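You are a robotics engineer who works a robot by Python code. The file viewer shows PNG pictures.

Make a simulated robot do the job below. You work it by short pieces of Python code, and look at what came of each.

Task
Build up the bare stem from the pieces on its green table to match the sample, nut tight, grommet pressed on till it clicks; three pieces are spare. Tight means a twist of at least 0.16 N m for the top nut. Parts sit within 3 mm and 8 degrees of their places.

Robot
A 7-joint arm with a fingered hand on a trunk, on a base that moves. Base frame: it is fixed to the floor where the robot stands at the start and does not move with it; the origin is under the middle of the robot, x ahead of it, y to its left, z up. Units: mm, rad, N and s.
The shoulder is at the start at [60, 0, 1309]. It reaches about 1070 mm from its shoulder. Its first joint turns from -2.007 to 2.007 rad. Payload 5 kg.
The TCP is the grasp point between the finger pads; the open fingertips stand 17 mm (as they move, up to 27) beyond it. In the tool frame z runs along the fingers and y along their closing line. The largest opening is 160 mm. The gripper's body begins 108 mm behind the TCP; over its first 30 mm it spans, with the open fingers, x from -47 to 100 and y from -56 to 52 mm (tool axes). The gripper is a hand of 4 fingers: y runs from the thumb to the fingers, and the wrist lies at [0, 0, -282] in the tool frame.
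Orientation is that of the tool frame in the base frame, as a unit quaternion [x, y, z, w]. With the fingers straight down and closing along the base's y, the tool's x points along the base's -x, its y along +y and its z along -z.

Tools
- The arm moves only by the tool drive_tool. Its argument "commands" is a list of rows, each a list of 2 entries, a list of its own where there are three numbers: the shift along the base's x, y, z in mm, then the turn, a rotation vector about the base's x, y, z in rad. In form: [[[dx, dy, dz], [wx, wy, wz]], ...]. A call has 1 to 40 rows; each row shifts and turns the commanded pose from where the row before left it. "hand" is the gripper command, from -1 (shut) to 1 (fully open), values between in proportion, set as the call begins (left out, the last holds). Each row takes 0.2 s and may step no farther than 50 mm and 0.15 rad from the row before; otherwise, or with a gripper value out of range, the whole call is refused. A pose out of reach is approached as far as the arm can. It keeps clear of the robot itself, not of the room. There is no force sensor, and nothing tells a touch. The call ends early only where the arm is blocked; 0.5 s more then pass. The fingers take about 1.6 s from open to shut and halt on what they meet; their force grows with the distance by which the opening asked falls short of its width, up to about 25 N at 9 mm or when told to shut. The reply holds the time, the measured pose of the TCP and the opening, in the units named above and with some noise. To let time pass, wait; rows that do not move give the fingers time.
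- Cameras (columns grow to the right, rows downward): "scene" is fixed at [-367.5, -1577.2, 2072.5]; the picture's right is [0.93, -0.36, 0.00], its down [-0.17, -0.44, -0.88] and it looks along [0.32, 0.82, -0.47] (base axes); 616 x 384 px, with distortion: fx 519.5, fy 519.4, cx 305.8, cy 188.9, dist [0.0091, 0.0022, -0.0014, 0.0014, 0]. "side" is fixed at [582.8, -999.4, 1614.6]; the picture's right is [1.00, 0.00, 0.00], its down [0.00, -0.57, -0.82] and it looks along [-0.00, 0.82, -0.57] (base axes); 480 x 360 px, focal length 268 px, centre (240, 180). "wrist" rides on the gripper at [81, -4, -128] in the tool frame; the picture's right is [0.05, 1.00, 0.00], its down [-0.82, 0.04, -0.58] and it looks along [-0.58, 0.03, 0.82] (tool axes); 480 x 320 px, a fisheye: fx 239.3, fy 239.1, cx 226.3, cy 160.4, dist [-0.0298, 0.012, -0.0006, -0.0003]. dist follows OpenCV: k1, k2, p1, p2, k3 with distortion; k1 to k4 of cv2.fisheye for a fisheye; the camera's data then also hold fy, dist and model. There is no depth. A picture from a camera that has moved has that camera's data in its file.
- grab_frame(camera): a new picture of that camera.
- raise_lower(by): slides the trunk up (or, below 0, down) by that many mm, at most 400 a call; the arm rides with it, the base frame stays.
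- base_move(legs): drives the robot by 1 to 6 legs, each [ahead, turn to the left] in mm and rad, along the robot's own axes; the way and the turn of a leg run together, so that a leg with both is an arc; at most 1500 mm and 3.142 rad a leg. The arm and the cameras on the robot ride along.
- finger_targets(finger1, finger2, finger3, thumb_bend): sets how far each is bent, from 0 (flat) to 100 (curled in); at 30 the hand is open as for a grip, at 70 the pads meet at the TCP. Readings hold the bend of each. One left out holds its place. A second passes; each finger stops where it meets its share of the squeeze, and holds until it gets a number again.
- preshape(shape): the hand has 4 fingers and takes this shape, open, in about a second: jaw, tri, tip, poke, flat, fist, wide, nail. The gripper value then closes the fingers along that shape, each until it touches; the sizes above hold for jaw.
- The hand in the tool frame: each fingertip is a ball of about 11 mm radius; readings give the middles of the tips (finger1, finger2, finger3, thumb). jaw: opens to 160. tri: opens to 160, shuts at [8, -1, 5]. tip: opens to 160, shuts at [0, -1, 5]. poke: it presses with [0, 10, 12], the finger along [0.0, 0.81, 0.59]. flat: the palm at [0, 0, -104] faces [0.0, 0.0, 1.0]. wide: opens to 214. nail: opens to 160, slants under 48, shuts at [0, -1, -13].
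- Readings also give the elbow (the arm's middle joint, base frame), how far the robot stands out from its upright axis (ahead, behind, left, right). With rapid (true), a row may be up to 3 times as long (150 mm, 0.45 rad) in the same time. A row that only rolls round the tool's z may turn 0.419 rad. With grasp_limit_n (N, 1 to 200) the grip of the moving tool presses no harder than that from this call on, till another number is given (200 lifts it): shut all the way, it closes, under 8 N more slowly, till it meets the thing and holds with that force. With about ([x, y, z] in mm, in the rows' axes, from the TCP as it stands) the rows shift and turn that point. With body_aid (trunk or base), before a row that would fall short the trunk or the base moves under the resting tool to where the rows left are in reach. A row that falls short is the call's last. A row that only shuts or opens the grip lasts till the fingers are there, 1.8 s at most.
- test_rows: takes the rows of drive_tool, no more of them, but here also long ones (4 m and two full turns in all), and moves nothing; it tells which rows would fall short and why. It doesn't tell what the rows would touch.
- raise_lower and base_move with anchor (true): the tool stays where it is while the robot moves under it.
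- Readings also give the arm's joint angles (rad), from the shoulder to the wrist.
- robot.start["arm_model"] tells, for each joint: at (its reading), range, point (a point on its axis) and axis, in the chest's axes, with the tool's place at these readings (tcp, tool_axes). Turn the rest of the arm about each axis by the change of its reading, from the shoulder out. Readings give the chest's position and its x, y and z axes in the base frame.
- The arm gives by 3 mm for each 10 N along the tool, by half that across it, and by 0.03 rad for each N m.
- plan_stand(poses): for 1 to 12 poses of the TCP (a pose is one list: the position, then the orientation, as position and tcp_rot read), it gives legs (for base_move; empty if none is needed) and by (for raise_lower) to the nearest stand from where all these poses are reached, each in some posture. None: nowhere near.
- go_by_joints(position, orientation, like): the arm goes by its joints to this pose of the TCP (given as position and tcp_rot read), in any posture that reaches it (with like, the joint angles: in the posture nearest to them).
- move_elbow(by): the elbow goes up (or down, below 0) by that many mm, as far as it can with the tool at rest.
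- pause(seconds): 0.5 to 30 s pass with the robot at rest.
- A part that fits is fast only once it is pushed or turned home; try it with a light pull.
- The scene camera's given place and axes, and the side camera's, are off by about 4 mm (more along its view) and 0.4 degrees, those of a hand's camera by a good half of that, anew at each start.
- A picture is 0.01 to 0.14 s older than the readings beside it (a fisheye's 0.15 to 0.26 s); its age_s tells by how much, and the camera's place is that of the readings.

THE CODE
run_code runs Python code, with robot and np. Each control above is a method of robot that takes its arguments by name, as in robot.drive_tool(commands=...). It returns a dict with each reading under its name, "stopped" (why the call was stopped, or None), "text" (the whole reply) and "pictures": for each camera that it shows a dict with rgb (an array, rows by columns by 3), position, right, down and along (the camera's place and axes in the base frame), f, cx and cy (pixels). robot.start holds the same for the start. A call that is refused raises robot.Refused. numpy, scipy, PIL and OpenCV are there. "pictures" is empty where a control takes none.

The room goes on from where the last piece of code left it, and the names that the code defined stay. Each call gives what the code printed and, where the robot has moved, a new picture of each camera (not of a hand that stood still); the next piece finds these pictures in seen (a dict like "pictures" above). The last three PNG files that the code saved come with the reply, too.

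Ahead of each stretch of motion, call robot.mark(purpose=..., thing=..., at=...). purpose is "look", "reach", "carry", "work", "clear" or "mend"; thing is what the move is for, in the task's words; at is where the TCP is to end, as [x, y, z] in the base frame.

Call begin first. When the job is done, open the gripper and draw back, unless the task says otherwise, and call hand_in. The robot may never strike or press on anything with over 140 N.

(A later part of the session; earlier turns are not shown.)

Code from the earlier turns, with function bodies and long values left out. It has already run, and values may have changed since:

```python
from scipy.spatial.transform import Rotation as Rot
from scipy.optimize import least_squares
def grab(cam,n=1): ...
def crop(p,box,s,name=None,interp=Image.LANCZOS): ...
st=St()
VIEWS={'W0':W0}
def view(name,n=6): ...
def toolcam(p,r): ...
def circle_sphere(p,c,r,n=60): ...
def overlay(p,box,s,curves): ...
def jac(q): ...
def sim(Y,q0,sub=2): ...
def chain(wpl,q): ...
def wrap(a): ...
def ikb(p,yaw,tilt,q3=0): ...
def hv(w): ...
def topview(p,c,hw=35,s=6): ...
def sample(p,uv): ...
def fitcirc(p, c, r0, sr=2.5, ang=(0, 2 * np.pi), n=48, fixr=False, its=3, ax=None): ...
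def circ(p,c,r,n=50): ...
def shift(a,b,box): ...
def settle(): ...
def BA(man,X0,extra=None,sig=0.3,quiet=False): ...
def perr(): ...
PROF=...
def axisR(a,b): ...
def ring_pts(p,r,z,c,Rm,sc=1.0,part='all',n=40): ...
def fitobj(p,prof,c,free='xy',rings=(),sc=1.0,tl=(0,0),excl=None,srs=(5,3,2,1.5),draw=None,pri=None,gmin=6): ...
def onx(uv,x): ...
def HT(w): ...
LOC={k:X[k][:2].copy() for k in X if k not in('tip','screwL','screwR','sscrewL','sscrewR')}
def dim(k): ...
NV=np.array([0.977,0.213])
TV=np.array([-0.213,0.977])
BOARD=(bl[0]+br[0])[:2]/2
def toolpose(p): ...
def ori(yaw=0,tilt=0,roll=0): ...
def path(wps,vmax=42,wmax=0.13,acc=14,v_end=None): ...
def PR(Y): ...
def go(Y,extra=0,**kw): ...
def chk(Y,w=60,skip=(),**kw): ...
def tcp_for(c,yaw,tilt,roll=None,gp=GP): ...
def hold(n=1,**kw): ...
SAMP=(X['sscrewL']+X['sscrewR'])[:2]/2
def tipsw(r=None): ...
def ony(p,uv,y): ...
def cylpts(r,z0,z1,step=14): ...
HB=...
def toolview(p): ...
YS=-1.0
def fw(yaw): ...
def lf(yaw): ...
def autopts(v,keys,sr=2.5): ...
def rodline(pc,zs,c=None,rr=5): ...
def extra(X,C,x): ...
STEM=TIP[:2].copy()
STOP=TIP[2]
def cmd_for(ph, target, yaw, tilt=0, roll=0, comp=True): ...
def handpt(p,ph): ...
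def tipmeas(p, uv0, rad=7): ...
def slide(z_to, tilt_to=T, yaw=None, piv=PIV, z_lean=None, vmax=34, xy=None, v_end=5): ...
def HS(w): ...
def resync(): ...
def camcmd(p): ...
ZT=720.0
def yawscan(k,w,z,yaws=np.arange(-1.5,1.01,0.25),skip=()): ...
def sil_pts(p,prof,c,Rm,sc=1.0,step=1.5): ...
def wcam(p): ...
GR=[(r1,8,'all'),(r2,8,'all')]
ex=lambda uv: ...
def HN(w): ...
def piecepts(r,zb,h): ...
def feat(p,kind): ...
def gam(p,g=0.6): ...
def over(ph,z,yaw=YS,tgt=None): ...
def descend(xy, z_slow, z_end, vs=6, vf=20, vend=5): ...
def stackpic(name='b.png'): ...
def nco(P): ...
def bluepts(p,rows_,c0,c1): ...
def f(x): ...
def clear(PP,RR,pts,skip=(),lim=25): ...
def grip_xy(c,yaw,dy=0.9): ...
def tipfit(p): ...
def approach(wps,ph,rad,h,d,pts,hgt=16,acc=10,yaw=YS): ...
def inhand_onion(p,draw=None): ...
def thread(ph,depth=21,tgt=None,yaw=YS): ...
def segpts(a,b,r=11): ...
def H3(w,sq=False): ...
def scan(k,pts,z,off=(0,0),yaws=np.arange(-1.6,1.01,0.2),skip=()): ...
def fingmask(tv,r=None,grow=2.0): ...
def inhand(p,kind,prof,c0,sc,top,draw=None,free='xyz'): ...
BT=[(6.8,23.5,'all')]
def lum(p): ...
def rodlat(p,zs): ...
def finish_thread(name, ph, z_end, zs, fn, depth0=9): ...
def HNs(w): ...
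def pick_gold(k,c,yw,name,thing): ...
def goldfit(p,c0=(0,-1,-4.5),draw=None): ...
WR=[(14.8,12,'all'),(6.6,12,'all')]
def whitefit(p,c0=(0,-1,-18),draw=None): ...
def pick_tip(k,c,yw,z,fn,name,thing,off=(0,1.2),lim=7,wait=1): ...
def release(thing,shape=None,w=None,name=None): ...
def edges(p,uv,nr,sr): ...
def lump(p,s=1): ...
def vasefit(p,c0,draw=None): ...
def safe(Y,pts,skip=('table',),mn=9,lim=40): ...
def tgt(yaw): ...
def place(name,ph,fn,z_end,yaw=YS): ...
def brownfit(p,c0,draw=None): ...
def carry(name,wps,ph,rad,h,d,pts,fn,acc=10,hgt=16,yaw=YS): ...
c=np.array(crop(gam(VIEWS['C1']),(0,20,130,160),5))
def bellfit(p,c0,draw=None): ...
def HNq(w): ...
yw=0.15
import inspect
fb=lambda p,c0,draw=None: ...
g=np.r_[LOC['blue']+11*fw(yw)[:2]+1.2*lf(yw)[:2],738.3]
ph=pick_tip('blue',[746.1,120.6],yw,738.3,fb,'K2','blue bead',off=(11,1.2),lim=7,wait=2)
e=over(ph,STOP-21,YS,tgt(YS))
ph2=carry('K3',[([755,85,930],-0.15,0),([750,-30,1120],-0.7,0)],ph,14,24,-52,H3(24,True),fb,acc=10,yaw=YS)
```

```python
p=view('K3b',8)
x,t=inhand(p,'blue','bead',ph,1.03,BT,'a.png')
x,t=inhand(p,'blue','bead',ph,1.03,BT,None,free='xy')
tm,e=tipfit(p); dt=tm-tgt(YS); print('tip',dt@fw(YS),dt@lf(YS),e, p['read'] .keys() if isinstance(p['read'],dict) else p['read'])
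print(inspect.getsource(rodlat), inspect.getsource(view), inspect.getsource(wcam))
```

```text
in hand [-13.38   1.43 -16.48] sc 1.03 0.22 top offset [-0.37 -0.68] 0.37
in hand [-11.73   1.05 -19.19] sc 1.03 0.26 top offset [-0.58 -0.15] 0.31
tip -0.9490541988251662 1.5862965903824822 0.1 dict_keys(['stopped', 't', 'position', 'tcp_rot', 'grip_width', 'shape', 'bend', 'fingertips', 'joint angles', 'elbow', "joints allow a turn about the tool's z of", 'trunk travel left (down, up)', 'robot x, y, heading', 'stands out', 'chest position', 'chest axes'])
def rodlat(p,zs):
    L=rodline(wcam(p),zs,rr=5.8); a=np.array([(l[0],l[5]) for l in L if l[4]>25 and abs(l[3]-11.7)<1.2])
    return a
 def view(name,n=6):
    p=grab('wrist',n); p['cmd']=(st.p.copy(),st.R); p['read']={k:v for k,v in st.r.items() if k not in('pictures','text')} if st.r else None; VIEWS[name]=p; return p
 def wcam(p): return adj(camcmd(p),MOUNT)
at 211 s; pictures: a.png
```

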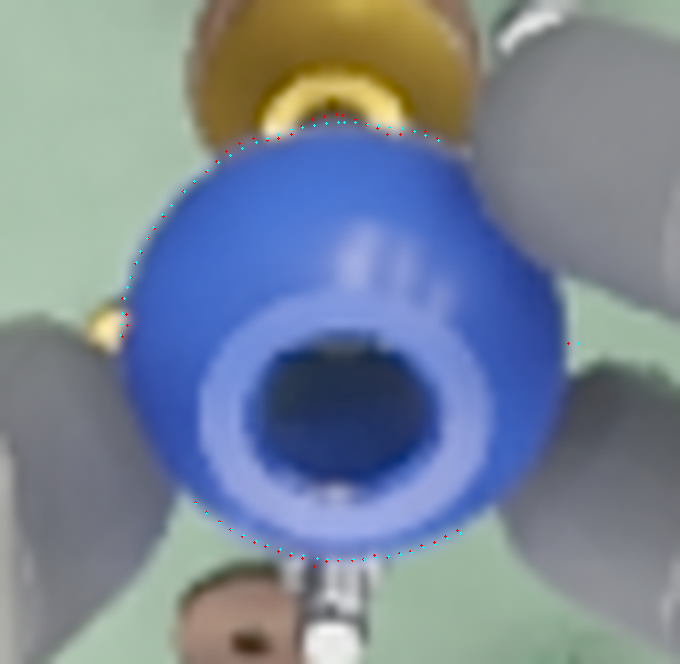

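```python
ph=np.array([-11.9,1.05,-19.2])
def place2(name,ph,fn,z_end,yaw,T):
    r=go(thread(ph,21,tgt=T,yaw=yaw),extra=1); p=view(name+'b',6); x2=fn(p,ph)
    ok=(not r['stopped']) and x2[2]-ph[2]<4 and perr()[2]<2.3; print('free',ok)
    crop(gam(p),(160,60,290,200),6,'a.png')
    if ok and z_end<st.p[2]-0.5: r=go(descend(st.p[:2],st.p[2],z_end,vf=18)); ok=not r['stopped']; view(name+'c',1)
    return ok
fb2=lambda p,c0,draw=None: inhand(p,'blue','bead',c0,1.03,BT,draw,free='xy')[0][:3]
T=tgt(YS)-0.5*fw(YS)+1.1*lf(YS)
ok=place2('K4',ph,fb2,1038,YS,T); print(ok)
```

```text
t 213.5 pos [776.6, -180.2, 1116.6] err [-0.5  0.6 -0.9] roterr [-3. -1. -3.] w 24.4 stop None q [-0.723, 0.248, -0.731, 2.283, 0.047, 0.803, -0.925] trunk [-920.0, 70.0]
in hand [-11.62   0.98 -19.2 ] sc 1.03 0.3 top offset [ 0.13 -0.42] 0.53
free True
t 215.2 pos [777.1, -181.1, 1038.3] err [ 0.  -0.3  0.3] roterr [-2.  1. -3.] w 24.4 stop None q [-0.579, 0.442, -0.586, 2.313, 0.351, 0.59, -1.084] trunk [-920.0, 70.0]
True
at 215 s; pictures: scene, wrist, side, a.png
```

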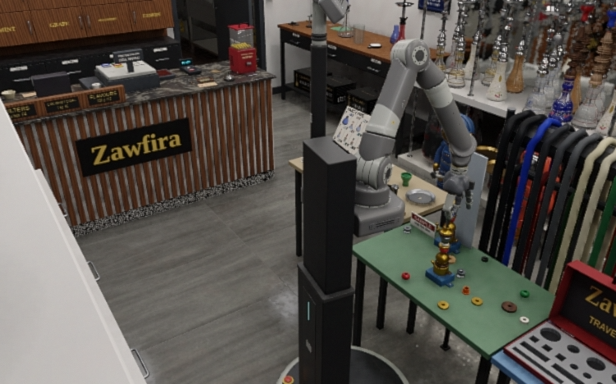

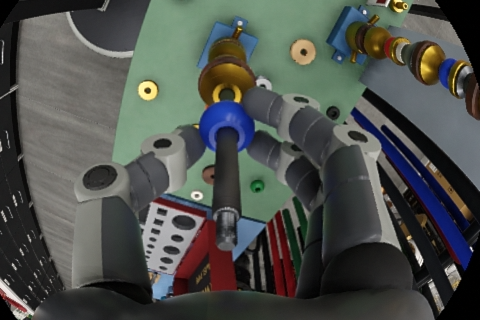

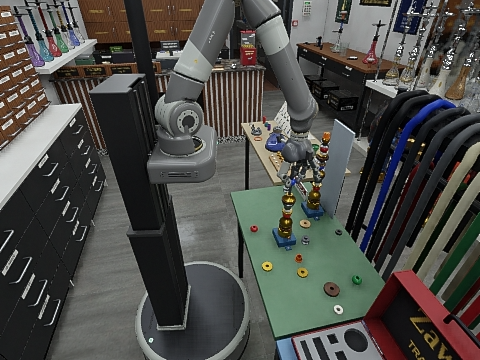

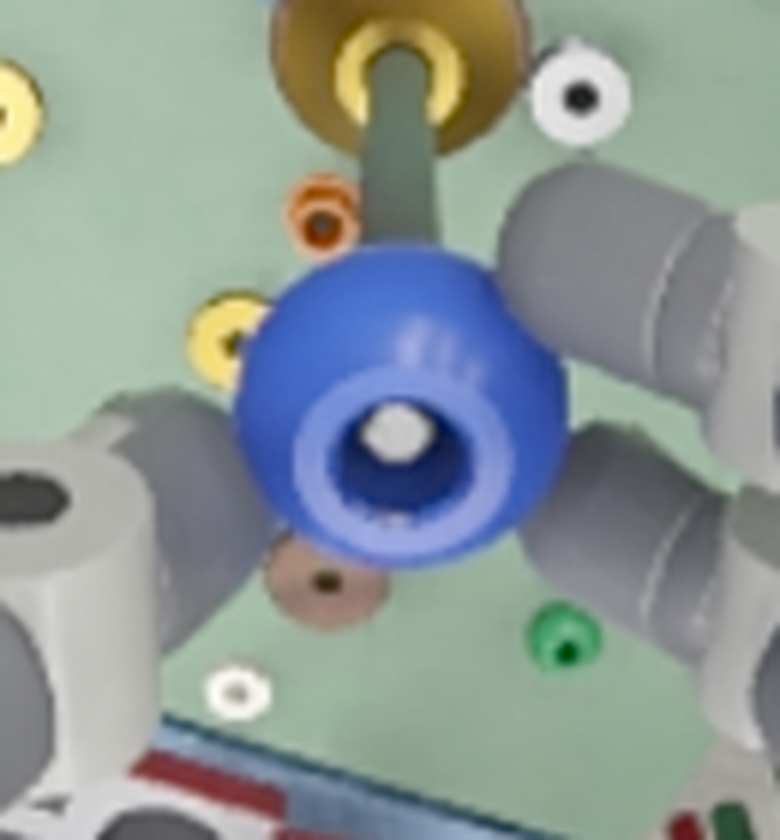

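```python
release('blue bead',shape='nail',name='K5'); st.stack=998
yw=-1.15; LOC['goldB']=np.array([821.5,-350.3])
g=np.r_[LOC['goldB']+1.2*lf(yw)[:2],760]
Y=path([(st.p+70*fw(YS),-1.03,0),(np.r_[g[:2]+[3,18],960],-1.12,0),(g,yw,0)],vmax=44,acc=12)
okk=safe(Y[3:],HNs(100),skip=('goldB',),mn=9); print(clear(*PR(Y[:4]),HNs(150),skip=('goldB',)))
print(Y.round(1))
```

```text
t 216.1 pos [777.5, -181.3, 1038.2] err [ 0.4 -0.5  0.2] roterr [-1. -2. -3.] w 158.4 stop None q [-0.578, 0.442, -0.585, 2.313, 0.353, 0.588, -1.086] trunk [-920.0, 70.0]
clear {'stem': 22}
10 rows: every row is in reach
{'stem': 23}
[[ 777.1 -180.8 1038.    -1.     0.     0. ]
 [ 781.3 -186.  1038.    -1.     0.     0. ]
 [ 792.5 -199.8 1038.    -1.     0.     0. ]
 [ 808.8 -223.8 1038.    -1.     0.     0. ]
 [ 818.6 -261.2 1032.8   -1.     0.     0. ]
 [ 822.8 -296.4 1009.7   -1.1    0.     0. ]
 [ 825.2 -324.1  977.8   -1.1    0.     0. ]
 [ 825.6 -336.3  937.5   -1.1    0.     0. ]
 [ 825.4 -342.6  895.5   -1.1    0.     0. ]
 [ 825.  -346.6  853.3   -1.1    0.     0. ]
 [ 824.2 -348.8  813.6   -1.1    0.     0. ]
 [ 823.4 -349.6  784.6   -1.1    0.     0. ]
 [ 822.8 -349.8  766.7   -1.1    0.     0. ]
 [ 822.6 -349.8  760.    -1.2    0.     0. ]]
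at 216 s; pictures: scene, wrist, side, b.png
```

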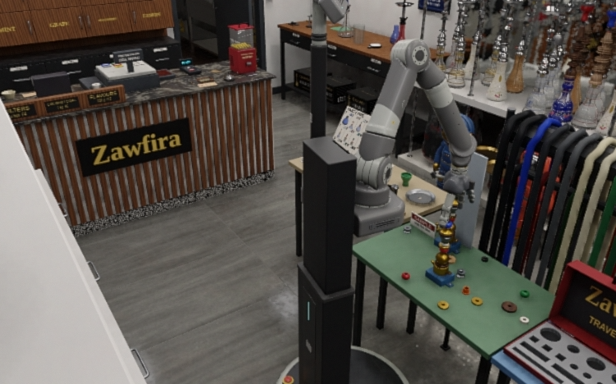

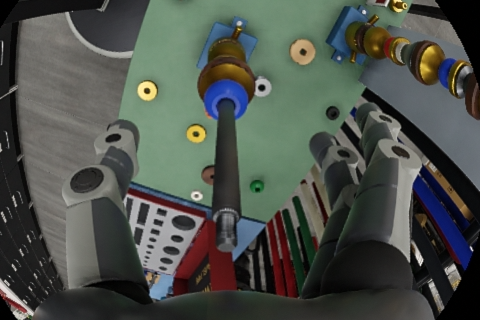

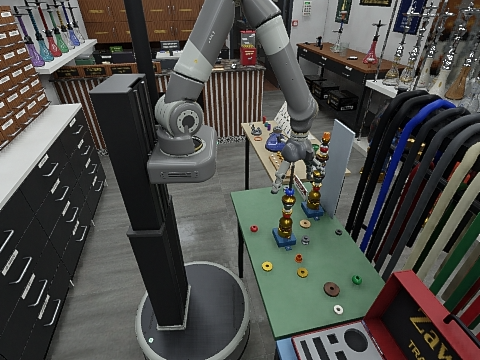

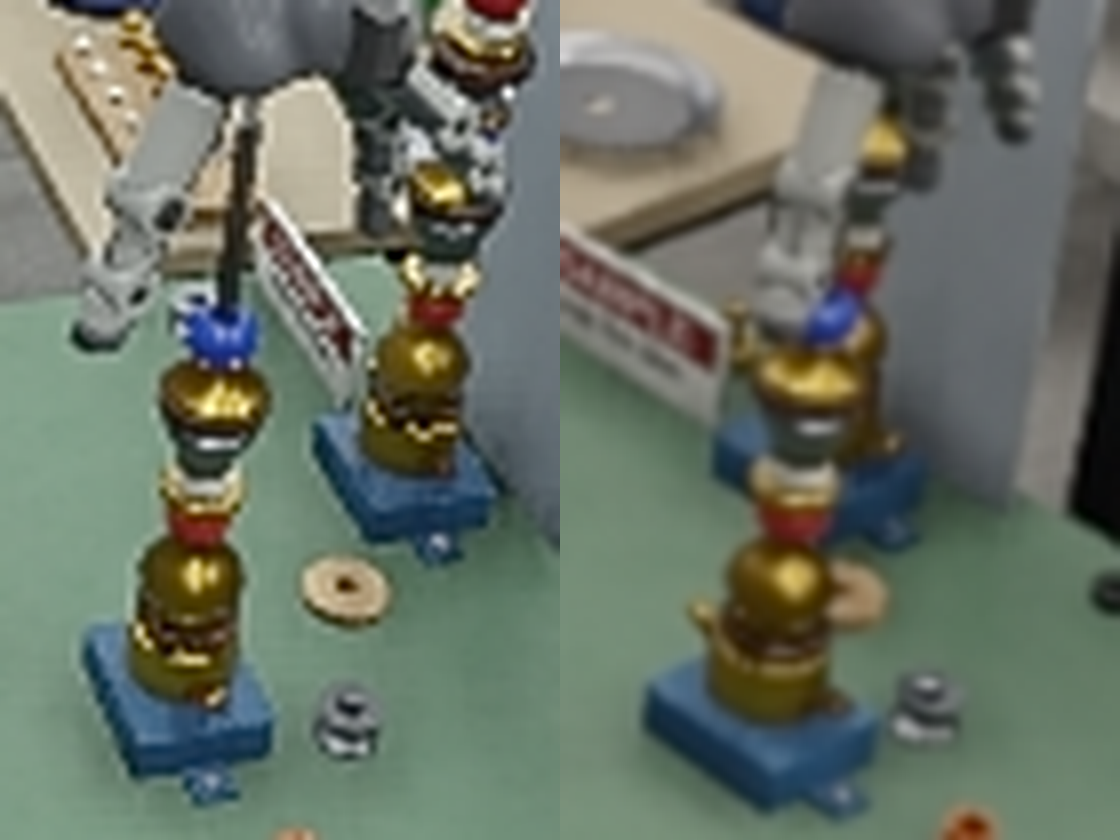

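```python
robot.mark(purpose="reach",thing="brass disc",at=[823,-350,717])
r=go(Y,extra=2,hand=hv(48)); p=view('L1',8)
c=goldfit(p,LOC['goldB'],'a.png'); print(c)
```

```text
t 219.2 pos [823.2, -350.2, 759.5] err [ 0.6 -0.4 -0.5] roterr [ 1. -3.  1.] w 48.4 stop None q [0.23, 1.168, -0.126, 1.876, 0.829, 0.178, -1.569] trunk [-920.0, 70.0]
Traceback (most recent call last):
  File "code108", line 3, in <module>
    c=goldfit(p,LOC['goldB'],'a.png'); print(c)
  File "code81", line 3, in goldfit
    tv=toolview(p); fm=fingmask(tv,p['read']); a=fitobj(feat(tv,'gold'),PROF['gold'],c0,'xyz',sc=1.03,excl=fm,draw=draw)[0]; b=fitobj(tv,None,a[:3],'xy',GR,excl=fm)[0]
                                                 ~~~~~~^^^^^^^^^^^^^^^^^^^^^^^^^^^^^^^^^^^^^^^^^^^^^^^^^^^^^^^^^^^^^^^^^
  File "code30", line 39, in fitobj
    Rm=axisR(x[3],x[4]); L=[sil_pts(p,prof,x[:3],Rm,x[5])]+[ring_pts(p,a,b,x[:3],Rm,x[5],pt) for a,b,pt in rings]
                                                    ~^^^
IndexError: index 5 is out of bounds for axis 0 with size 5
at 219 s; pictures: scene, wrist, side
```

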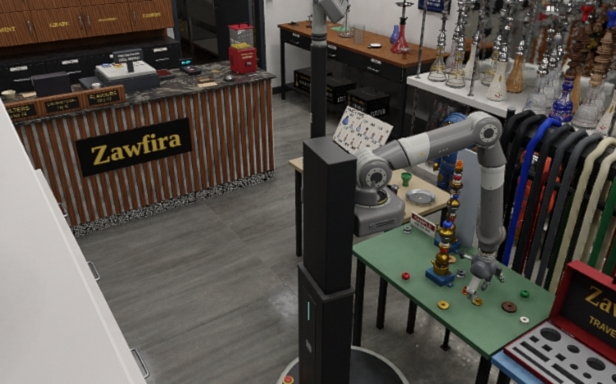

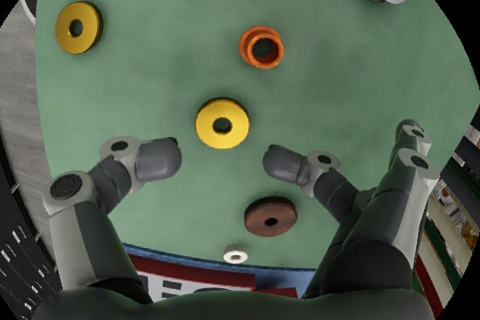

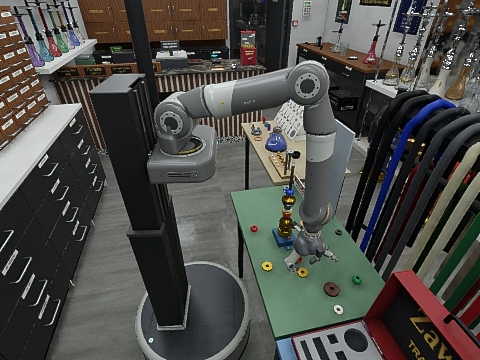

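```python
pc=wcam(p)
x,e,n=fitobj(feat(pc,'gold'),PROF['gold'],np.r_[LOC['goldB'],ZT],'xy',sc=1.03,draw='a.png'); print(x,e,n)
crop(gam(p),(225,15,300,80),10,'b.png')
print(PROF)
```

```text
[ 821.18 -350.87  720.      0.      0.      1.03] 0.18 106
{'brown': [(26.3, 0), (28, 1.7), (28, 10.3), (26.3, 12)], 'gold': [(20.3, 0), (21.3, 1), (21.3, 7), (20.3, 8)], 'white': [(14.7, 0), (15.2, 0.5), (15.2, 11.5), (14.7, 12)], 'onion': [(13.58, 0), (21.34, 5), (25.705, 10), (27.16, 16), (26.189999999999998, 22), (22.794999999999998, 29), (17.46, 36), (13.094999999999999, 42), (11.155, 48)], 'bead': [(9.673488971869917, 0.0), (12.59206068457227, 2.0), (14.550889837454216, 4.0), (15.908538500510417, 6.0), (16.81129378618529, 8.0), (17.330389484698777, 10.0), (17.5, 12.0), (17.330389484698777, 14.0), (16.81129378618529, 16.0), (15.908538500510417, 18.0), (14.550889837454216, 20.0), (12.59206068457227, 22.0), (9.673488971869917, 24.0)], 'vase': [(14, 0), (14, 3), (16.5, 10), (20, 18), (23.3, 26), (24, 29.5), (22.5, 33), (18, 36), (12, 38)], 'bell': [(25, 0), (25, 3.5), (19.5, 7.5), (15.5, 12.5), (13.3, 17.5), (12.1, 22)]}
at 219 s; pictures: a.png, b.png
```

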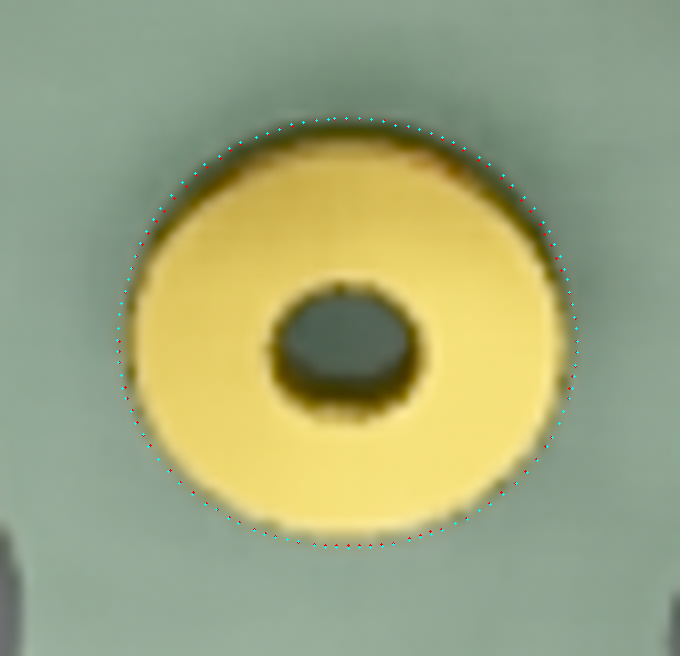

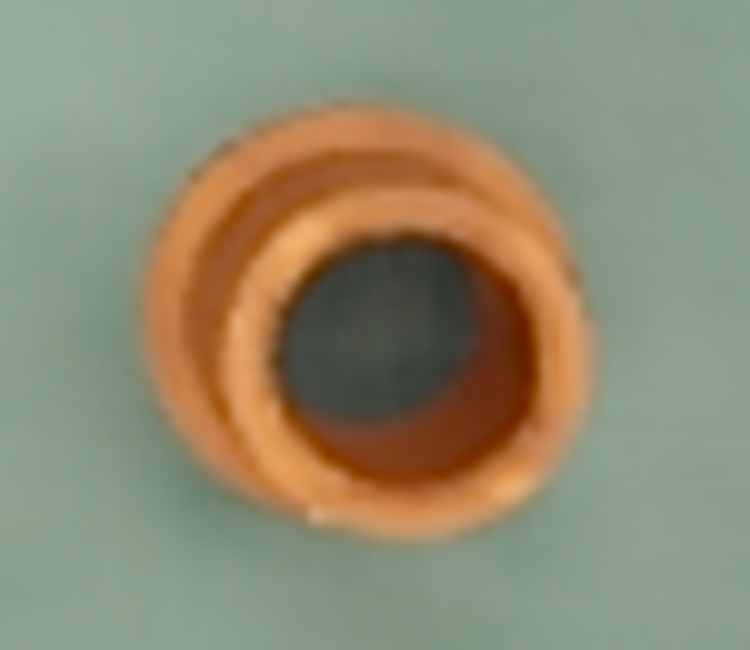

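```python
ph=pick_gold('goldB',[821.2,-350.9],yw,'L2','brass disc'); print(ph)
```

```text
t 220.6 pos [821.6, -351.5, 718.8] err [-0.7 -1.1  2. ] roterr [ 1. -3.  1.] w 48.4 stop None q [0.267, 1.271, -0.087, 1.798, 0.829, 0.129, -1.562] trunk [-920.0, 70.0]
at table [-0.51 -0.58  0.52]
t 221.3 pos [821.6, -352.0, 718.5] err [-0.7 -1.6  1.7] roterr [ 2. -1.  1.] w 38.5 stop None q [0.267, 1.271, -0.089, 1.798, 0.829, 0.129, -1.562] trunk [-920.0, 70.0]
[[29.7, 123.7, -14.8], [-0.4, 28.0, -11.9], [-30.4, 124.6, -15.8], [-0.6, -31.9, -14.8]]
t 222.9 pos [821.4, -351.1, 753.4] err [-0.9 -0.7 -0.4] roterr [ 1. -3.  1.] w 33.0 stop None q [0.246, 1.182, -0.112, 1.866, 0.806, 0.162, -1.548] trunk [-920.0, 70.0]
[[30.0, 100.2, 2.3], [-0.4, 27.4, -12.5], [-29.6, 101.0, 1.1], [0.1, -29.7, -13.9]]
in hand [-0.8  -1.35 -3.37] 0.24 [-0.28 -1.17 -4.7  -0.01 -0.02  1.  ]
[-0.8  -1.35 -3.37  0.    0.    1.03]
at 223 s; pictures: scene, wrist, side, a.png
```

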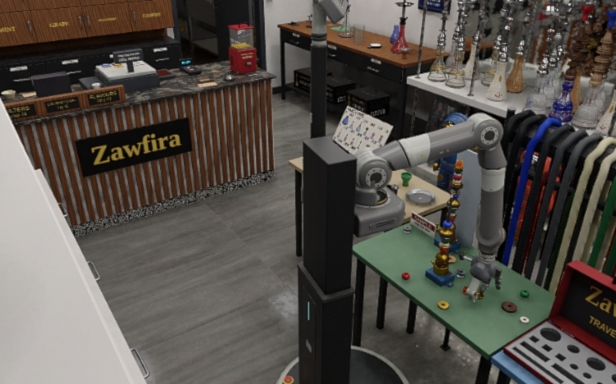

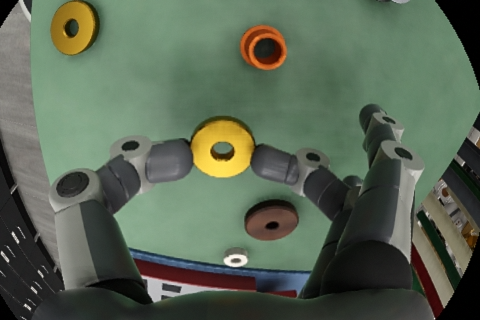

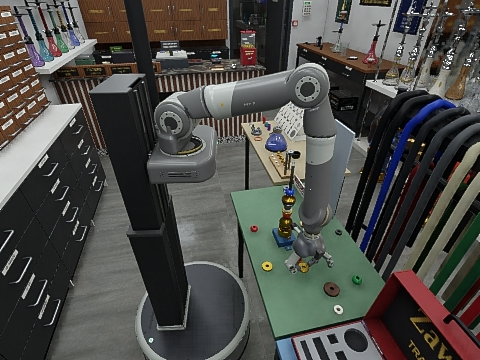

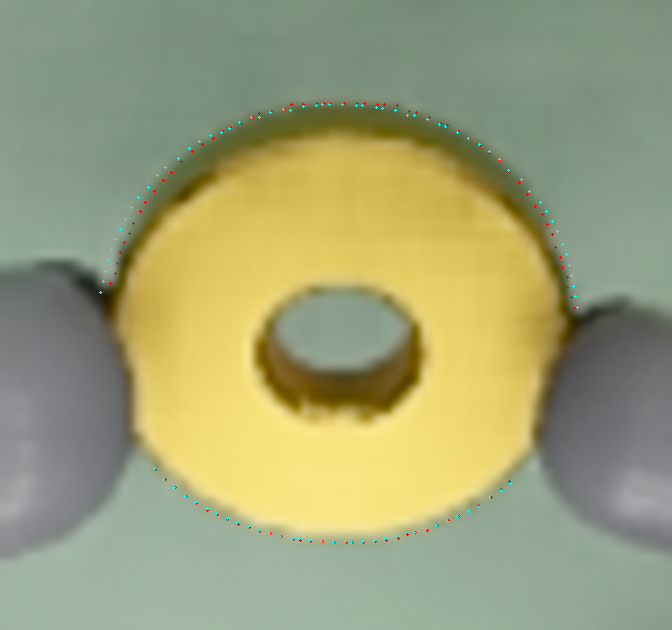

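```python
ph=np.array([-0.4,-1.25,-4.4]); robot.mark(purpose="carry",thing="brass disc",at=[773,-171,1034])
ph2=carry('L3',[([822,-340,900],-1.12,0),([812,-275,1085],-1.05,0)],ph,22,8,27,HNq(33),lambda p,c:goldfit(p,c),acc=10,yaw=YS); print(ph2)
```

```text
clear {'stem': 15, 'grommet': 29}
15 rows: every row is in reach
t 226.5 pos [786.9, -193.9, 1140.0] err [ 0.2 -0.3  0.3] roterr [ 2. -1. -8.] w 33.0 stop None q [-0.668, 0.209, -0.709, 2.241, -0.028, 0.873, -0.927] trunk [-920.0, 70.0]
gold [-0.79 -1.17 -2.92] [-1.5  -1.14]
tip fwd,left -1.02 0.7 0.64
[-0.6  -1.17 -3.66]
at 226 s; pictures: scene, wrist, side, c.png
```

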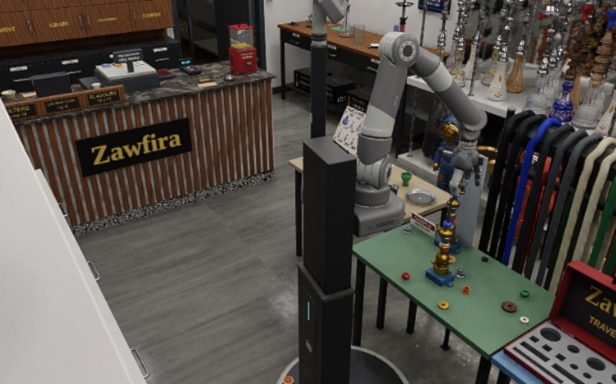

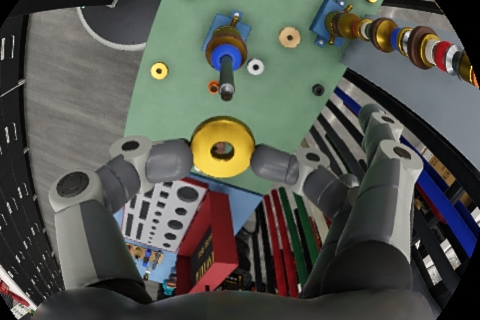

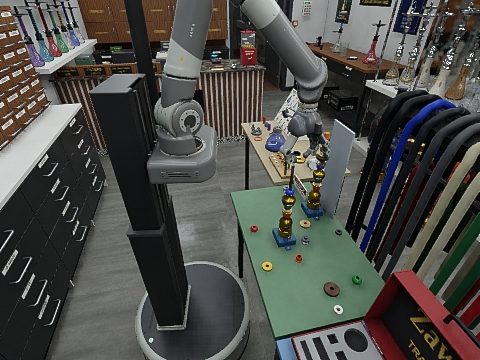

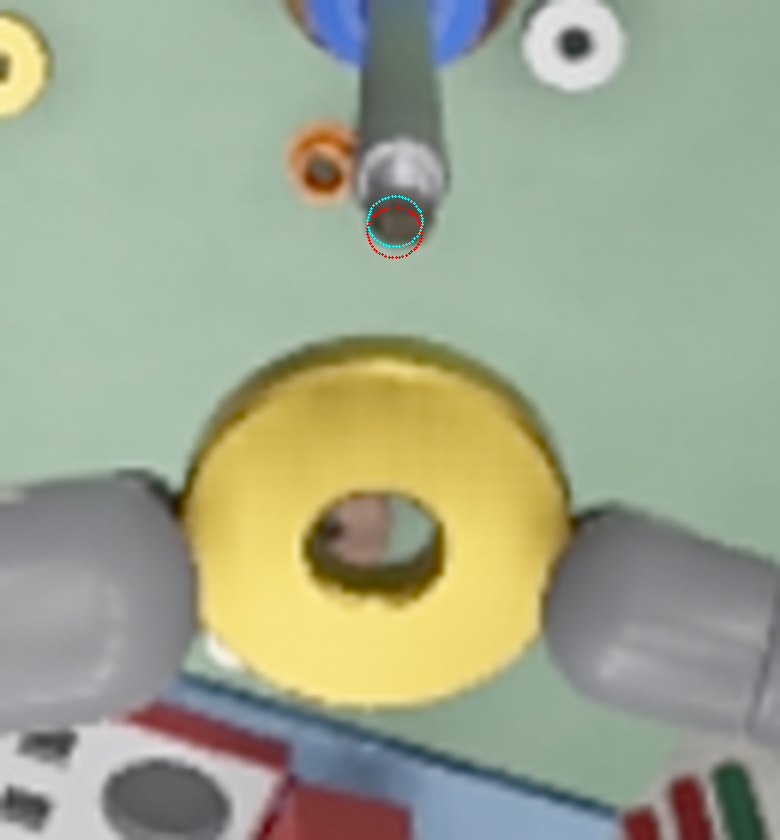

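```python
T=tgt(YS)-0.5*fw(YS)+0.5*lf(YS)
ok=place2('L4',ph2,lambda p,c:goldfit(p,c),1035,YS,T); print(ok)
```

```text
t 228.4 pos [772.9, -170.2, 1102.3] err [0.6 0.2 0.4] roterr [ 1.  2. -8.] w 32.1 stop None q [-0.709, 0.274, -0.689, 2.302, 0.098, 0.75, -0.913] trunk [-920.0, 70.0]
gold [-1.36 -1.64 -2.25] [-2.32 -2.04]
free True
t 229.8 pos [772.7, -170.8, 1036.8] err [ 0.4 -0.4  1.8] roterr [ 1.  2. -8.] w 31.7 stop None q [-0.569, 0.431, -0.543, 2.323, 0.333, 0.569, -1.026] trunk [-920.0, 70.0]
True
at 230 s; pictures: scene, wrist, side, a.png
```

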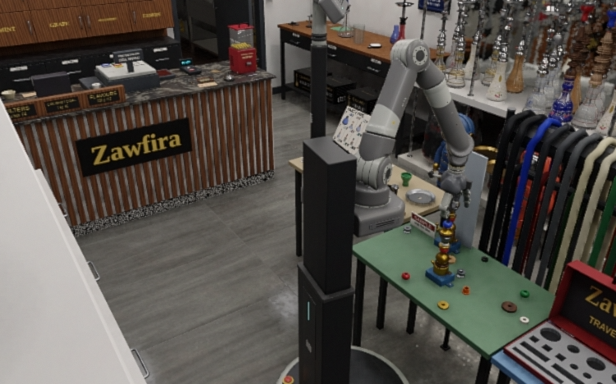

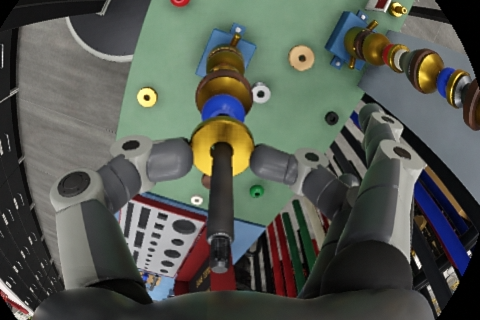

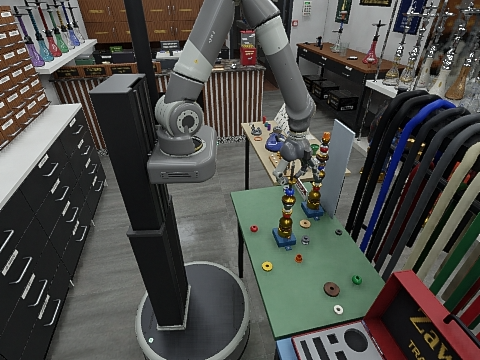

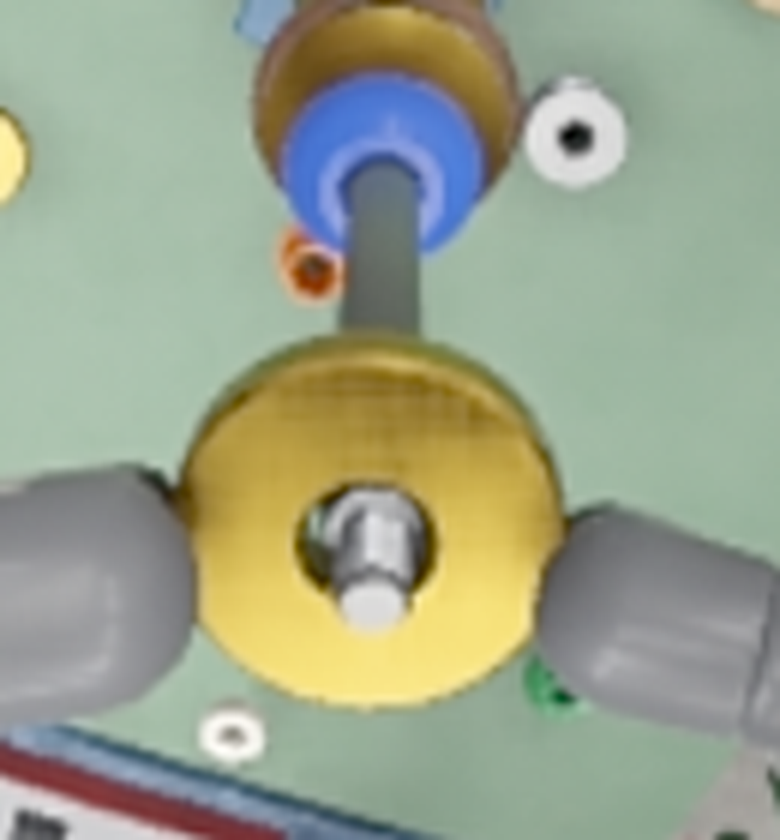

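```python
AM=robot.start['arm_model']
def fk(q,read=None):
    read=read or st.r
    C=np.array(read['chest position']); A=np.array(read['chest axes']).T
    R=Rot.identity(); t=np.zeros(3); pts=[];ax=[]
    for i in range(7):
        pt=R.apply(AM['point'][i])+t; a=R.apply(AM['axis'][i]); pts.append(pt); ax.append(a)
        Ri=Rot.from_rotvec(a/np.linalg.norm(a)*(q[i]-AM['at'][i])); t=Ri.apply(t-pt)+pt; R=Ri*R
    tcp=R.apply(AM['tcp'])+t; Rt=R.as_matrix()@np.array(AM['tool_axes']).T
    return np.array(pts)@A.T+C, np.array(ax)@A.T, A@tcp+C, Rot.from_matrix(A@Rt)
print(st.r['chest position'],st.r['chest axes'],st.r['elbow'])
P,Ax,tc,Rt=fk(st.r['joint angles']); print(P.round(),tc,st.r['position'])
def ik(p,R,q0,q3=None):
    def f(q):
        _,_,tc,Rt=fk(q); return np.r_[tc-p,(Rt*R.inv()).as_rotvec()*300,(q[2]-(q0[2] if q3 is None else q3))*30]
    return least_squares(f,q0).x
q=VIEWS['L1']['read']['joint angles']; P,Ax,tc,Rt=fk(q); print(P.round(),tc)
print(HB.shape, np.unique(HB[:,2].round()))
for z in np.unique(HB[:,2].round()):
    s=HB[HB[:,2].round()==z]; print(z,s[:,0].min().round(),s[:,0].max().round(),s[:,1].min().round(),s[:,1].max().round())
crop(gam(VIEWS['K2b']),(240,165,300,225),12,'a.png')
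D1=grab('side',8); crop(gam(D1,0.8),(230,20,350,200),6,'b.png')
S1=grab('scene',8); crop(gam(S1,0.8),(390,30,510,240),5,'c.png')
```

```text
[331.9, -217.1, 1311.0] [[0.9991, 0.0426, 0.0], [-0.0426, 0.9991, -0.0001], [0.0, 0.0001, 1.0]] [562.0, -120.4, 1647.4]
[[ 392. -214. 1211.]
 [ 392. -214. 1311.]
 [ 432. -187. 1416.]
 [ 561. -121. 1648.]
 [ 653. -132. 1554.]
 [ 772. -171. 1318.]
 [ 772. -171. 1248.]] [ 772.45 -170.48 1036.49] [772.7, -170.8, 1036.8]
[[ 392. -214. 1211.]
 [ 392. -214. 1311.]
 [ 497. -234. 1357.]
 [ 756. -289. 1427.]
 [ 803. -314. 1306.]
 [ 822. -351. 1042.]
 [ 822. -350.  972.]] [ 822.28 -350.13  760.29]
(1188, 3) [-340. -324. -309. -293. -277. -261. -246. -230. -215. -200. -185. -170. -154. -150. -137. -136. -122. -120. -108. -104.]
-340.0 -68.0 68.0 -68.0 68.0
-324.0 -68.0 68.0 -68.0 68.0
-309.0 -68.0 68.0 -68.0 68.0
-293.0 -68.0 68.0 -68.0 68.0
-277.0 -68.0 68.0 -68.0 68.0
-261.0 -68.0 68.0 -68.0 68.0
-246.0 -68.0 68.0 -68.0 68.0
-230.0 -68.0 68.0 -68.0 68.0
-215.0 -45.0 45.0 -45.0 45.0
-200.0 -45.0 45.0 -45.0 45.0
-185.0 -45.0 45.0 -45.0 45.0
-170.0 -50.0 50.0 -57.0 57.0
-154.0 -50.0 50.0 -57.0 57.0
-150.0 40.0 102.0 -22.0 14.0
-137.0 -50.0 50.0 -57.0 57.0
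-136.0 40.0 102.0 -22.0 14.0
-122.0 40.0 102.0 -22.0 14.0
-120.0 -50.0 50.0 -57.0 57.0
-108.0 40.0 102.0 -22.0 14.0
-104.0 -50.0 50.0 -57.0 57.0
at 230 s; pictures: a.png, b.png, c.png
```

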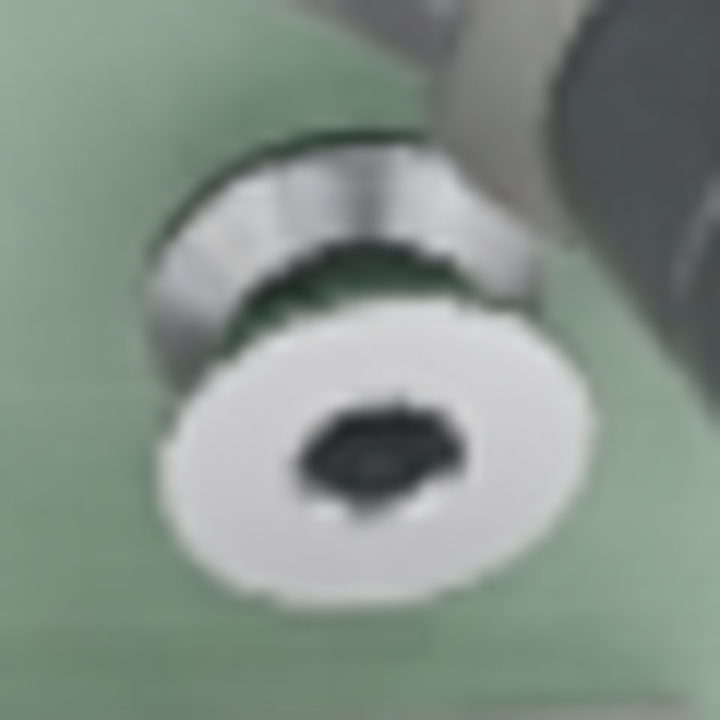

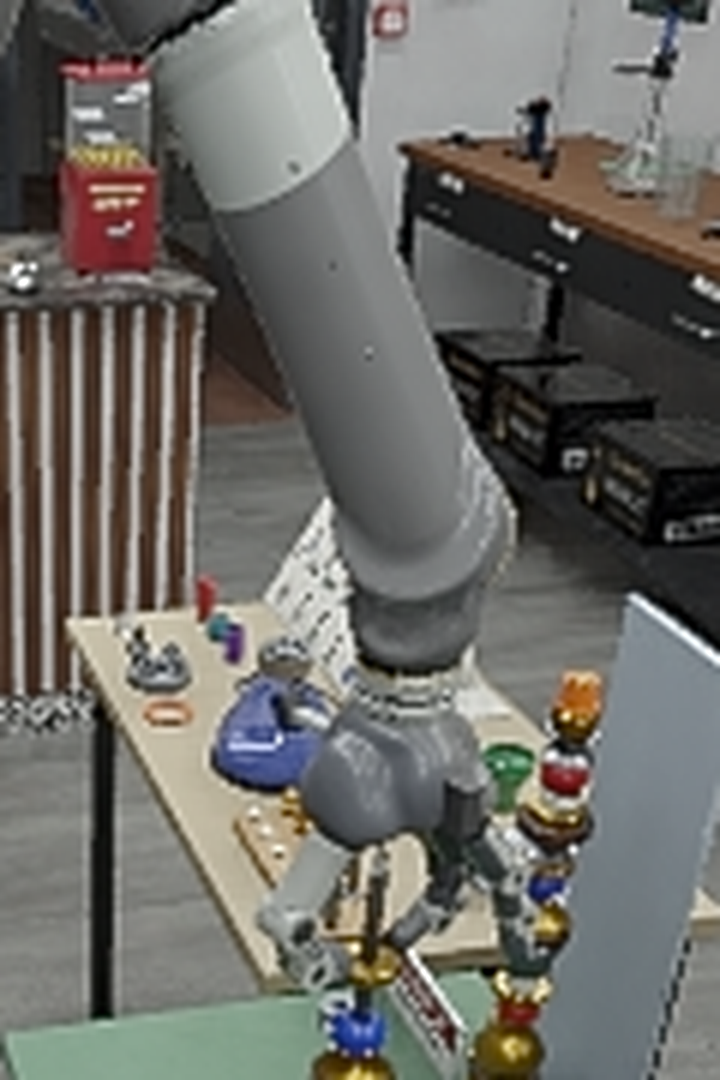

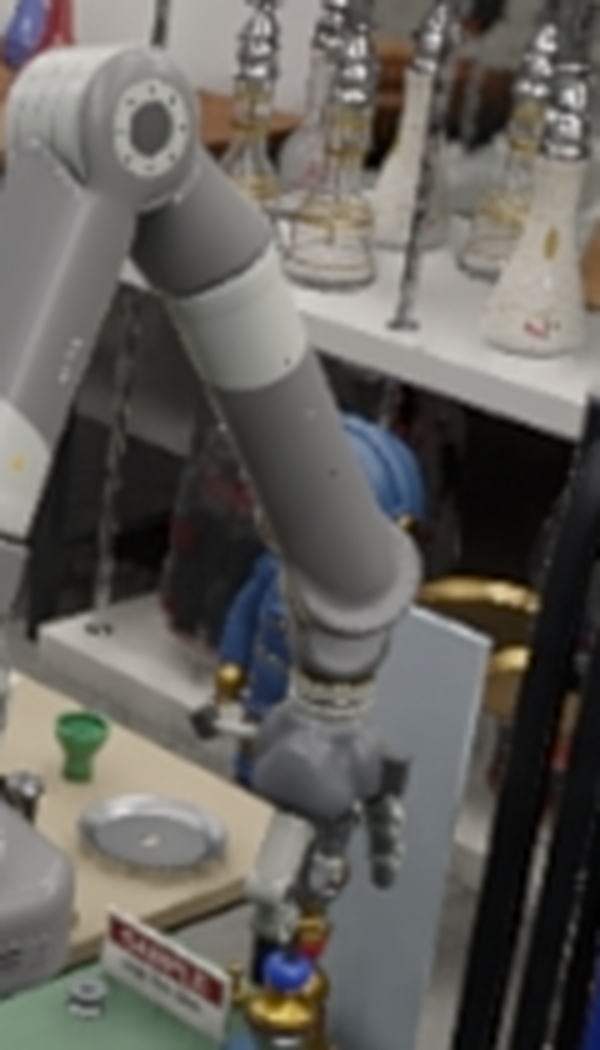

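```python
st.stack=1006
def leanR(yaw,lam,az): 
    u=np.array([np.cos(az),np.sin(az),0]); return Rot.from_rotvec(np.cross([0,0,1],u)*lam)*ori(yaw)
def toytr(R,y0):
    return least_squares(lambda x:(ori(*x)*R.inv()).as_rotvec(),[y0,0,0]).x
def armclear(p,R,q0):
    q=ik(p,R,q0); P,Ax,tc,Rt=fk(q); X=np.vstack([P[5]+(P[4]-P[5])*t for t in np.linspace(0,1,15)])
    def cyl(c,r,zt): return np.hypot(np.maximum(np.linalg.norm(X[:,:2]-c,axis=1)-r,0),np.maximum(X[:,2]-zt,0)).min()-48
    d=X[:,:2]-BOARD; b=np.sqrt(np.maximum(abs(d@NV)-4,0)**2+np.maximum(abs(d@TV)-77,0)**2+np.maximum(X[:,2]-1173,0)**2).min()-48
    return dict(arm_rod=round(cyl(STEM,6,STOP)),arm_samp=round(cyl(SAMP,28,1152)),arm_board=round(b)),q
c=LOC['spoolB']; az=np.arctan2(*(c-STEM)[::-1]); print(az,np.linalg.norm(c-STEM))
q0=np.array(VIEWS['L1']['read']['joint angles']); q0[2]=-0.05
for lam in (0,0.1,0.15,0.2):
    out=[]
    for yaw in np.arange(-4.2,1.01,0.3):
        R=leanR(yaw,lam,az); g=np.r_[c+8*fw(yaw)[:2],738]
        PP=[g+[0,0,z] for z in (0,40,80,120,160,200,260)]
        d=clear(PP,[R]*len(PP),H3(52),skip=('spoolB','table'),lim=60); m=min(d,key=d.get); out.append(f"{yaw:.1f}:{d[m]}{m[:5]}")
    print(lam,' '.join(out)); print(armclear(np.r_[c,738],leanR(-1,lam,az),q0))
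```

```text
-0.18438060626839953 93.06117968779374
0 -4.2:0stack -3.9:0stack -3.6:0stack -3.3:0stack -3.0:0stack -2.7:0stack -2.4:0stack -2.1:0stack -1.8:0stack -1.5:0stack -1.2:0hub -0.9:3stack -0.6:0stack -0.3:0stem -0.0:0stem 0.3:1stack 0.6:0hub 0.9:0stack
({'arm_rod': 24, 'arm_samp': 138, 'arm_board': 164}, array([-0.06,  1.23, -0.05,  1.77,  0.28,  0.17, -0.85]))
0.1 -4.2:0stack -3.9:0hub -3.6:12hub -3.3:4gromm -3.0:14stack -2.7:14stack -2.4:8stack -2.1:0stack -1.8:0stack -1.5:0stack -1.2:0hub -0.9:12hub -0.6:0stack -0.3:0stack -0.0:0stack 0.3:7stack 0.6:3hub 0.9:0stack
({'arm_rod': 44, 'arm_samp': 135, 'arm_board': 148}, array([-0.04,  1.25, -0.05,  1.68,  0.15,  0.36, -0.82]))
0.15 -4.2:0stack -3.9:0hub -3.6:13hub -3.3:5gromm -3.0:17gromm -2.7:21hub -2.4:11stack -2.1:0stack -1.8:0stack -1.5:0stack -1.2:1hub -0.9:13hub -0.6:0stack -0.3:0stack -0.0:0stack 0.3:10stack 0.6:4hub 0.9:0stack
({'arm_rod': 53, 'arm_samp': 135, 'arm_board': 141}, array([-0.04,  1.27, -0.05,  1.63,  0.1 ,  0.46, -0.84]))
0.2 -4.2:0stack -3.9:0hub -3.6:13hub -3.3:6gromm -3.0:17gromm -2.7:21hub -2.4:12hub -2.1:0stack -1.8:0stack -1.5:0hub -1.2:2hub -0.9:13hub -0.6:0stack -0.3:0stack -0.0:0stack 0.3:13stack 0.6:5hub 0.9:0stack
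({'arm_rod': 61, 'arm_samp': 136, 'arm_board': 135}, array([-0.03,  1.29, -0.05,  1.58,  0.07,  0.55, -0.85]))
at 230 s; pictures: none, as the robot has not moved
```

```python
SPROF=[(752,786,31),(786,798,28),(798,806,22),(806,854,27),(854,878,18),(878,886,22),(886,898,15),(898,936,24),(936,948,28),(948,960,25),(960,997,18),(997,1006,22),(1006,1119,6)]
def stackd(X):
    rr=np.linalg.norm(X[:,:2]-STEM,axis=1)
    return np.min([np.hypot(np.maximum(rr-r,0),np.maximum(np.maximum(X[:,2]-b,a-X[:,2]),0)) for a,b,r in SPROF],axis=0)
def clear2(PP,RR,pts,skip=(),lim=60):
    d=clear(PP,RR,pts,skip=tuple(skip)+('stack','stem'),lim=lim); best=(1e9,None)
    for p_,R in zip(PP,RR):
        s=stackd(R.apply(pts)+p_); i=s.argmin()
        if s[i]<best[0]: best=(s[i],pts[i].round())
    d['stack']=round(best[0]); return d,best[1]
for lam in (0,0.06,0.12):
  for yaw in (-1.1,-1.0,-0.9,-0.8,-0.7):
    R=leanR(yaw,lam,az); g=np.r_[c+8*fw(yaw)[:2]+1.2*lf(yaw)[:2],738]
    PP=[g+[0,0,z] for z in np.arange(0,270,15)]
    print(lam,yaw,clear2(PP,[R]*len(PP),H3(50),skip=('spoolB','table'),lim=30))
p=VIEWS['L4c']; crop(gam(p),(190,15,330,120),7,'a.png')
```

```text
0 -1.1 ({'hub': 1, 'black': 26, 'stack': 9}, array([  42.,  -53., -261.]))
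0 -1.0 ({'hub': 3, 'tan': 28, 'black': 22, 'stack': 10}, array([  53.,  -42., -261.]))
0 -0.9 ({'hub': 10, 'tan': 25, 'black': 23, 'stack': 10}, array([  53.,  -42., -261.]))
0 -0.8 ({'hub': 14, 'tan': 22, 'black': 27, 'stack': 5}, array([  90.,  -22., -150.]))
0 -0.7 ({'hub': 18, 'tan': 21, 'stack': 0}, array([  90.,  -22., -108.]))
0.06 -1.1 ({'hub': 3, 'black': 22, 'stack': 23}, array([ 17., -70., -62.]))
0.06 -1.0 ({'hub': 8, 'tan': 28, 'black': 17, 'stack': 24}, array([  77.,  -22., -108.]))
0.06 -0.9 ({'hub': 12, 'tan': 24, 'black': 18, 'stack': 17}, array([  77.,  -22., -108.]))
0.06 -0.8 ({'hub': 16, 'tan': 22, 'black': 24, 'stack': 9}, array([  90.,  -22., -108.]))
0.06 -0.7 ({'hub': 20, 'tan': 21, 'stack': 1}, array([  90.,  -22., -108.]))
0.12 -1.1 ({'hub': 4, 'black': 19, 'stack': 26}, array([ 17., -70., -62.]))
0.12 -1.0 ({'hub': 9, 'tan': 28, 'black': 14, 'stack': 29}, array([  77.,  -22., -108.]))
0.12 -0.9 ({'hub': 13, 'tan': 24, 'black': 15, 'stack': 21}, array([  90.,  -22., -108.]))
0.12 -0.8 ({'hub': 17, 'tan': 22, 'black': 21, 'stack': 13}, array([  90.,  -22., -108.]))
0.12 -0.7 ({'hub': 20, 'tan': 21, 'stack': 4}, array([ 102.,  -22., -108.]))
at 230 s; pictures: a.png
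```

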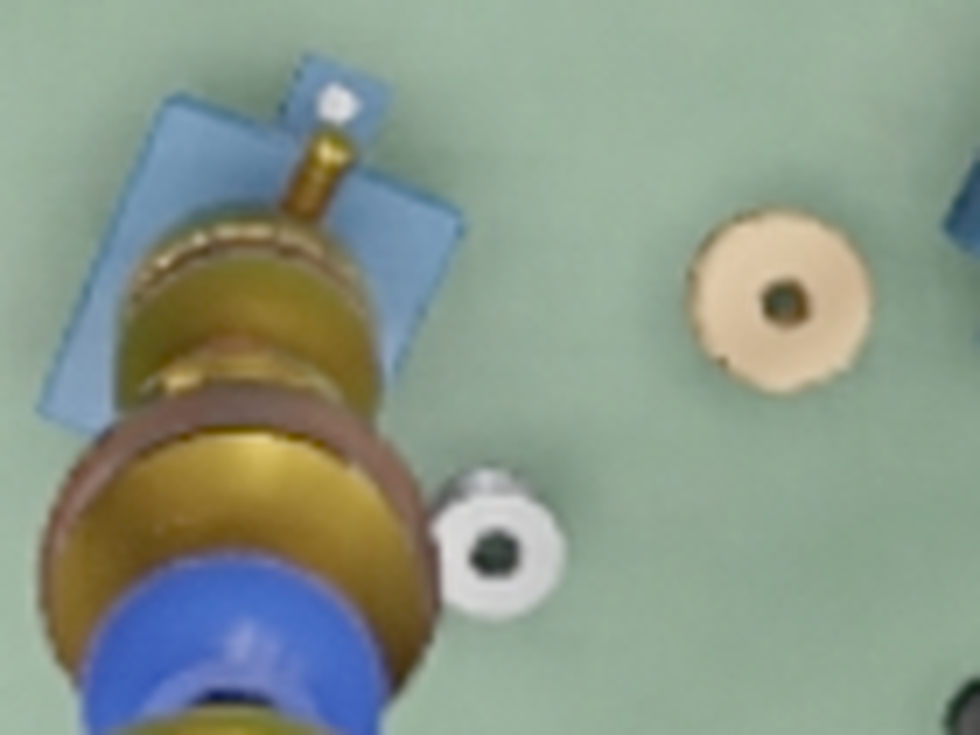

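```python
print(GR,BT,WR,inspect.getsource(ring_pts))
for nm,k in (('L4c','spoolB'),('L4b','spoolB'),('L3','spoolB'),('K4b','spoolB'),('K2b','spoolA'),('K2a','spoolA')):
    pc=wcam(VIEWS[nm]); x,e,n=fitobj(pc,None,np.r_[LOC[k],ZT],'xys',[(17.75,22,'all')],srs=(2.5,2,1.5),draw='a.png' if nm=='L3' else 'b.png' if nm=='K2b' else None); print(nm,k,x,e,n)
```

```text
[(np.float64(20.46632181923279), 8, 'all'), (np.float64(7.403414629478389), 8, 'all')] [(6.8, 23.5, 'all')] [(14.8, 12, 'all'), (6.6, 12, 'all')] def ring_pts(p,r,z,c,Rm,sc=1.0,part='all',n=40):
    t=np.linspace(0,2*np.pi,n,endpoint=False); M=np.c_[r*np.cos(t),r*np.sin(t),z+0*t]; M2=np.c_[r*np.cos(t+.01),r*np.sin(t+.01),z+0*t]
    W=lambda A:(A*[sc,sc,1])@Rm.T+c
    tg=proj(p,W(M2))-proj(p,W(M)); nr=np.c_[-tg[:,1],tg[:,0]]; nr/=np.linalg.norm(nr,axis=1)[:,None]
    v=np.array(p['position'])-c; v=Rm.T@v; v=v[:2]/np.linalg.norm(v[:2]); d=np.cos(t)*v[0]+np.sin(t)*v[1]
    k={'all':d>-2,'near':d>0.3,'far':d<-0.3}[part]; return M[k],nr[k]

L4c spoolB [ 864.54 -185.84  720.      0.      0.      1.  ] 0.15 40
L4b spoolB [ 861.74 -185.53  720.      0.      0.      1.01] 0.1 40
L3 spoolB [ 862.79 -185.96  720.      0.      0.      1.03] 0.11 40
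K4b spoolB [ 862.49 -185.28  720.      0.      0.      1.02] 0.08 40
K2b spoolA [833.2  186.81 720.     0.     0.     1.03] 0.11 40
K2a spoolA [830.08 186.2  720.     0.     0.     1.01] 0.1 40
at 230 s; pictures: a.png, b.png
```

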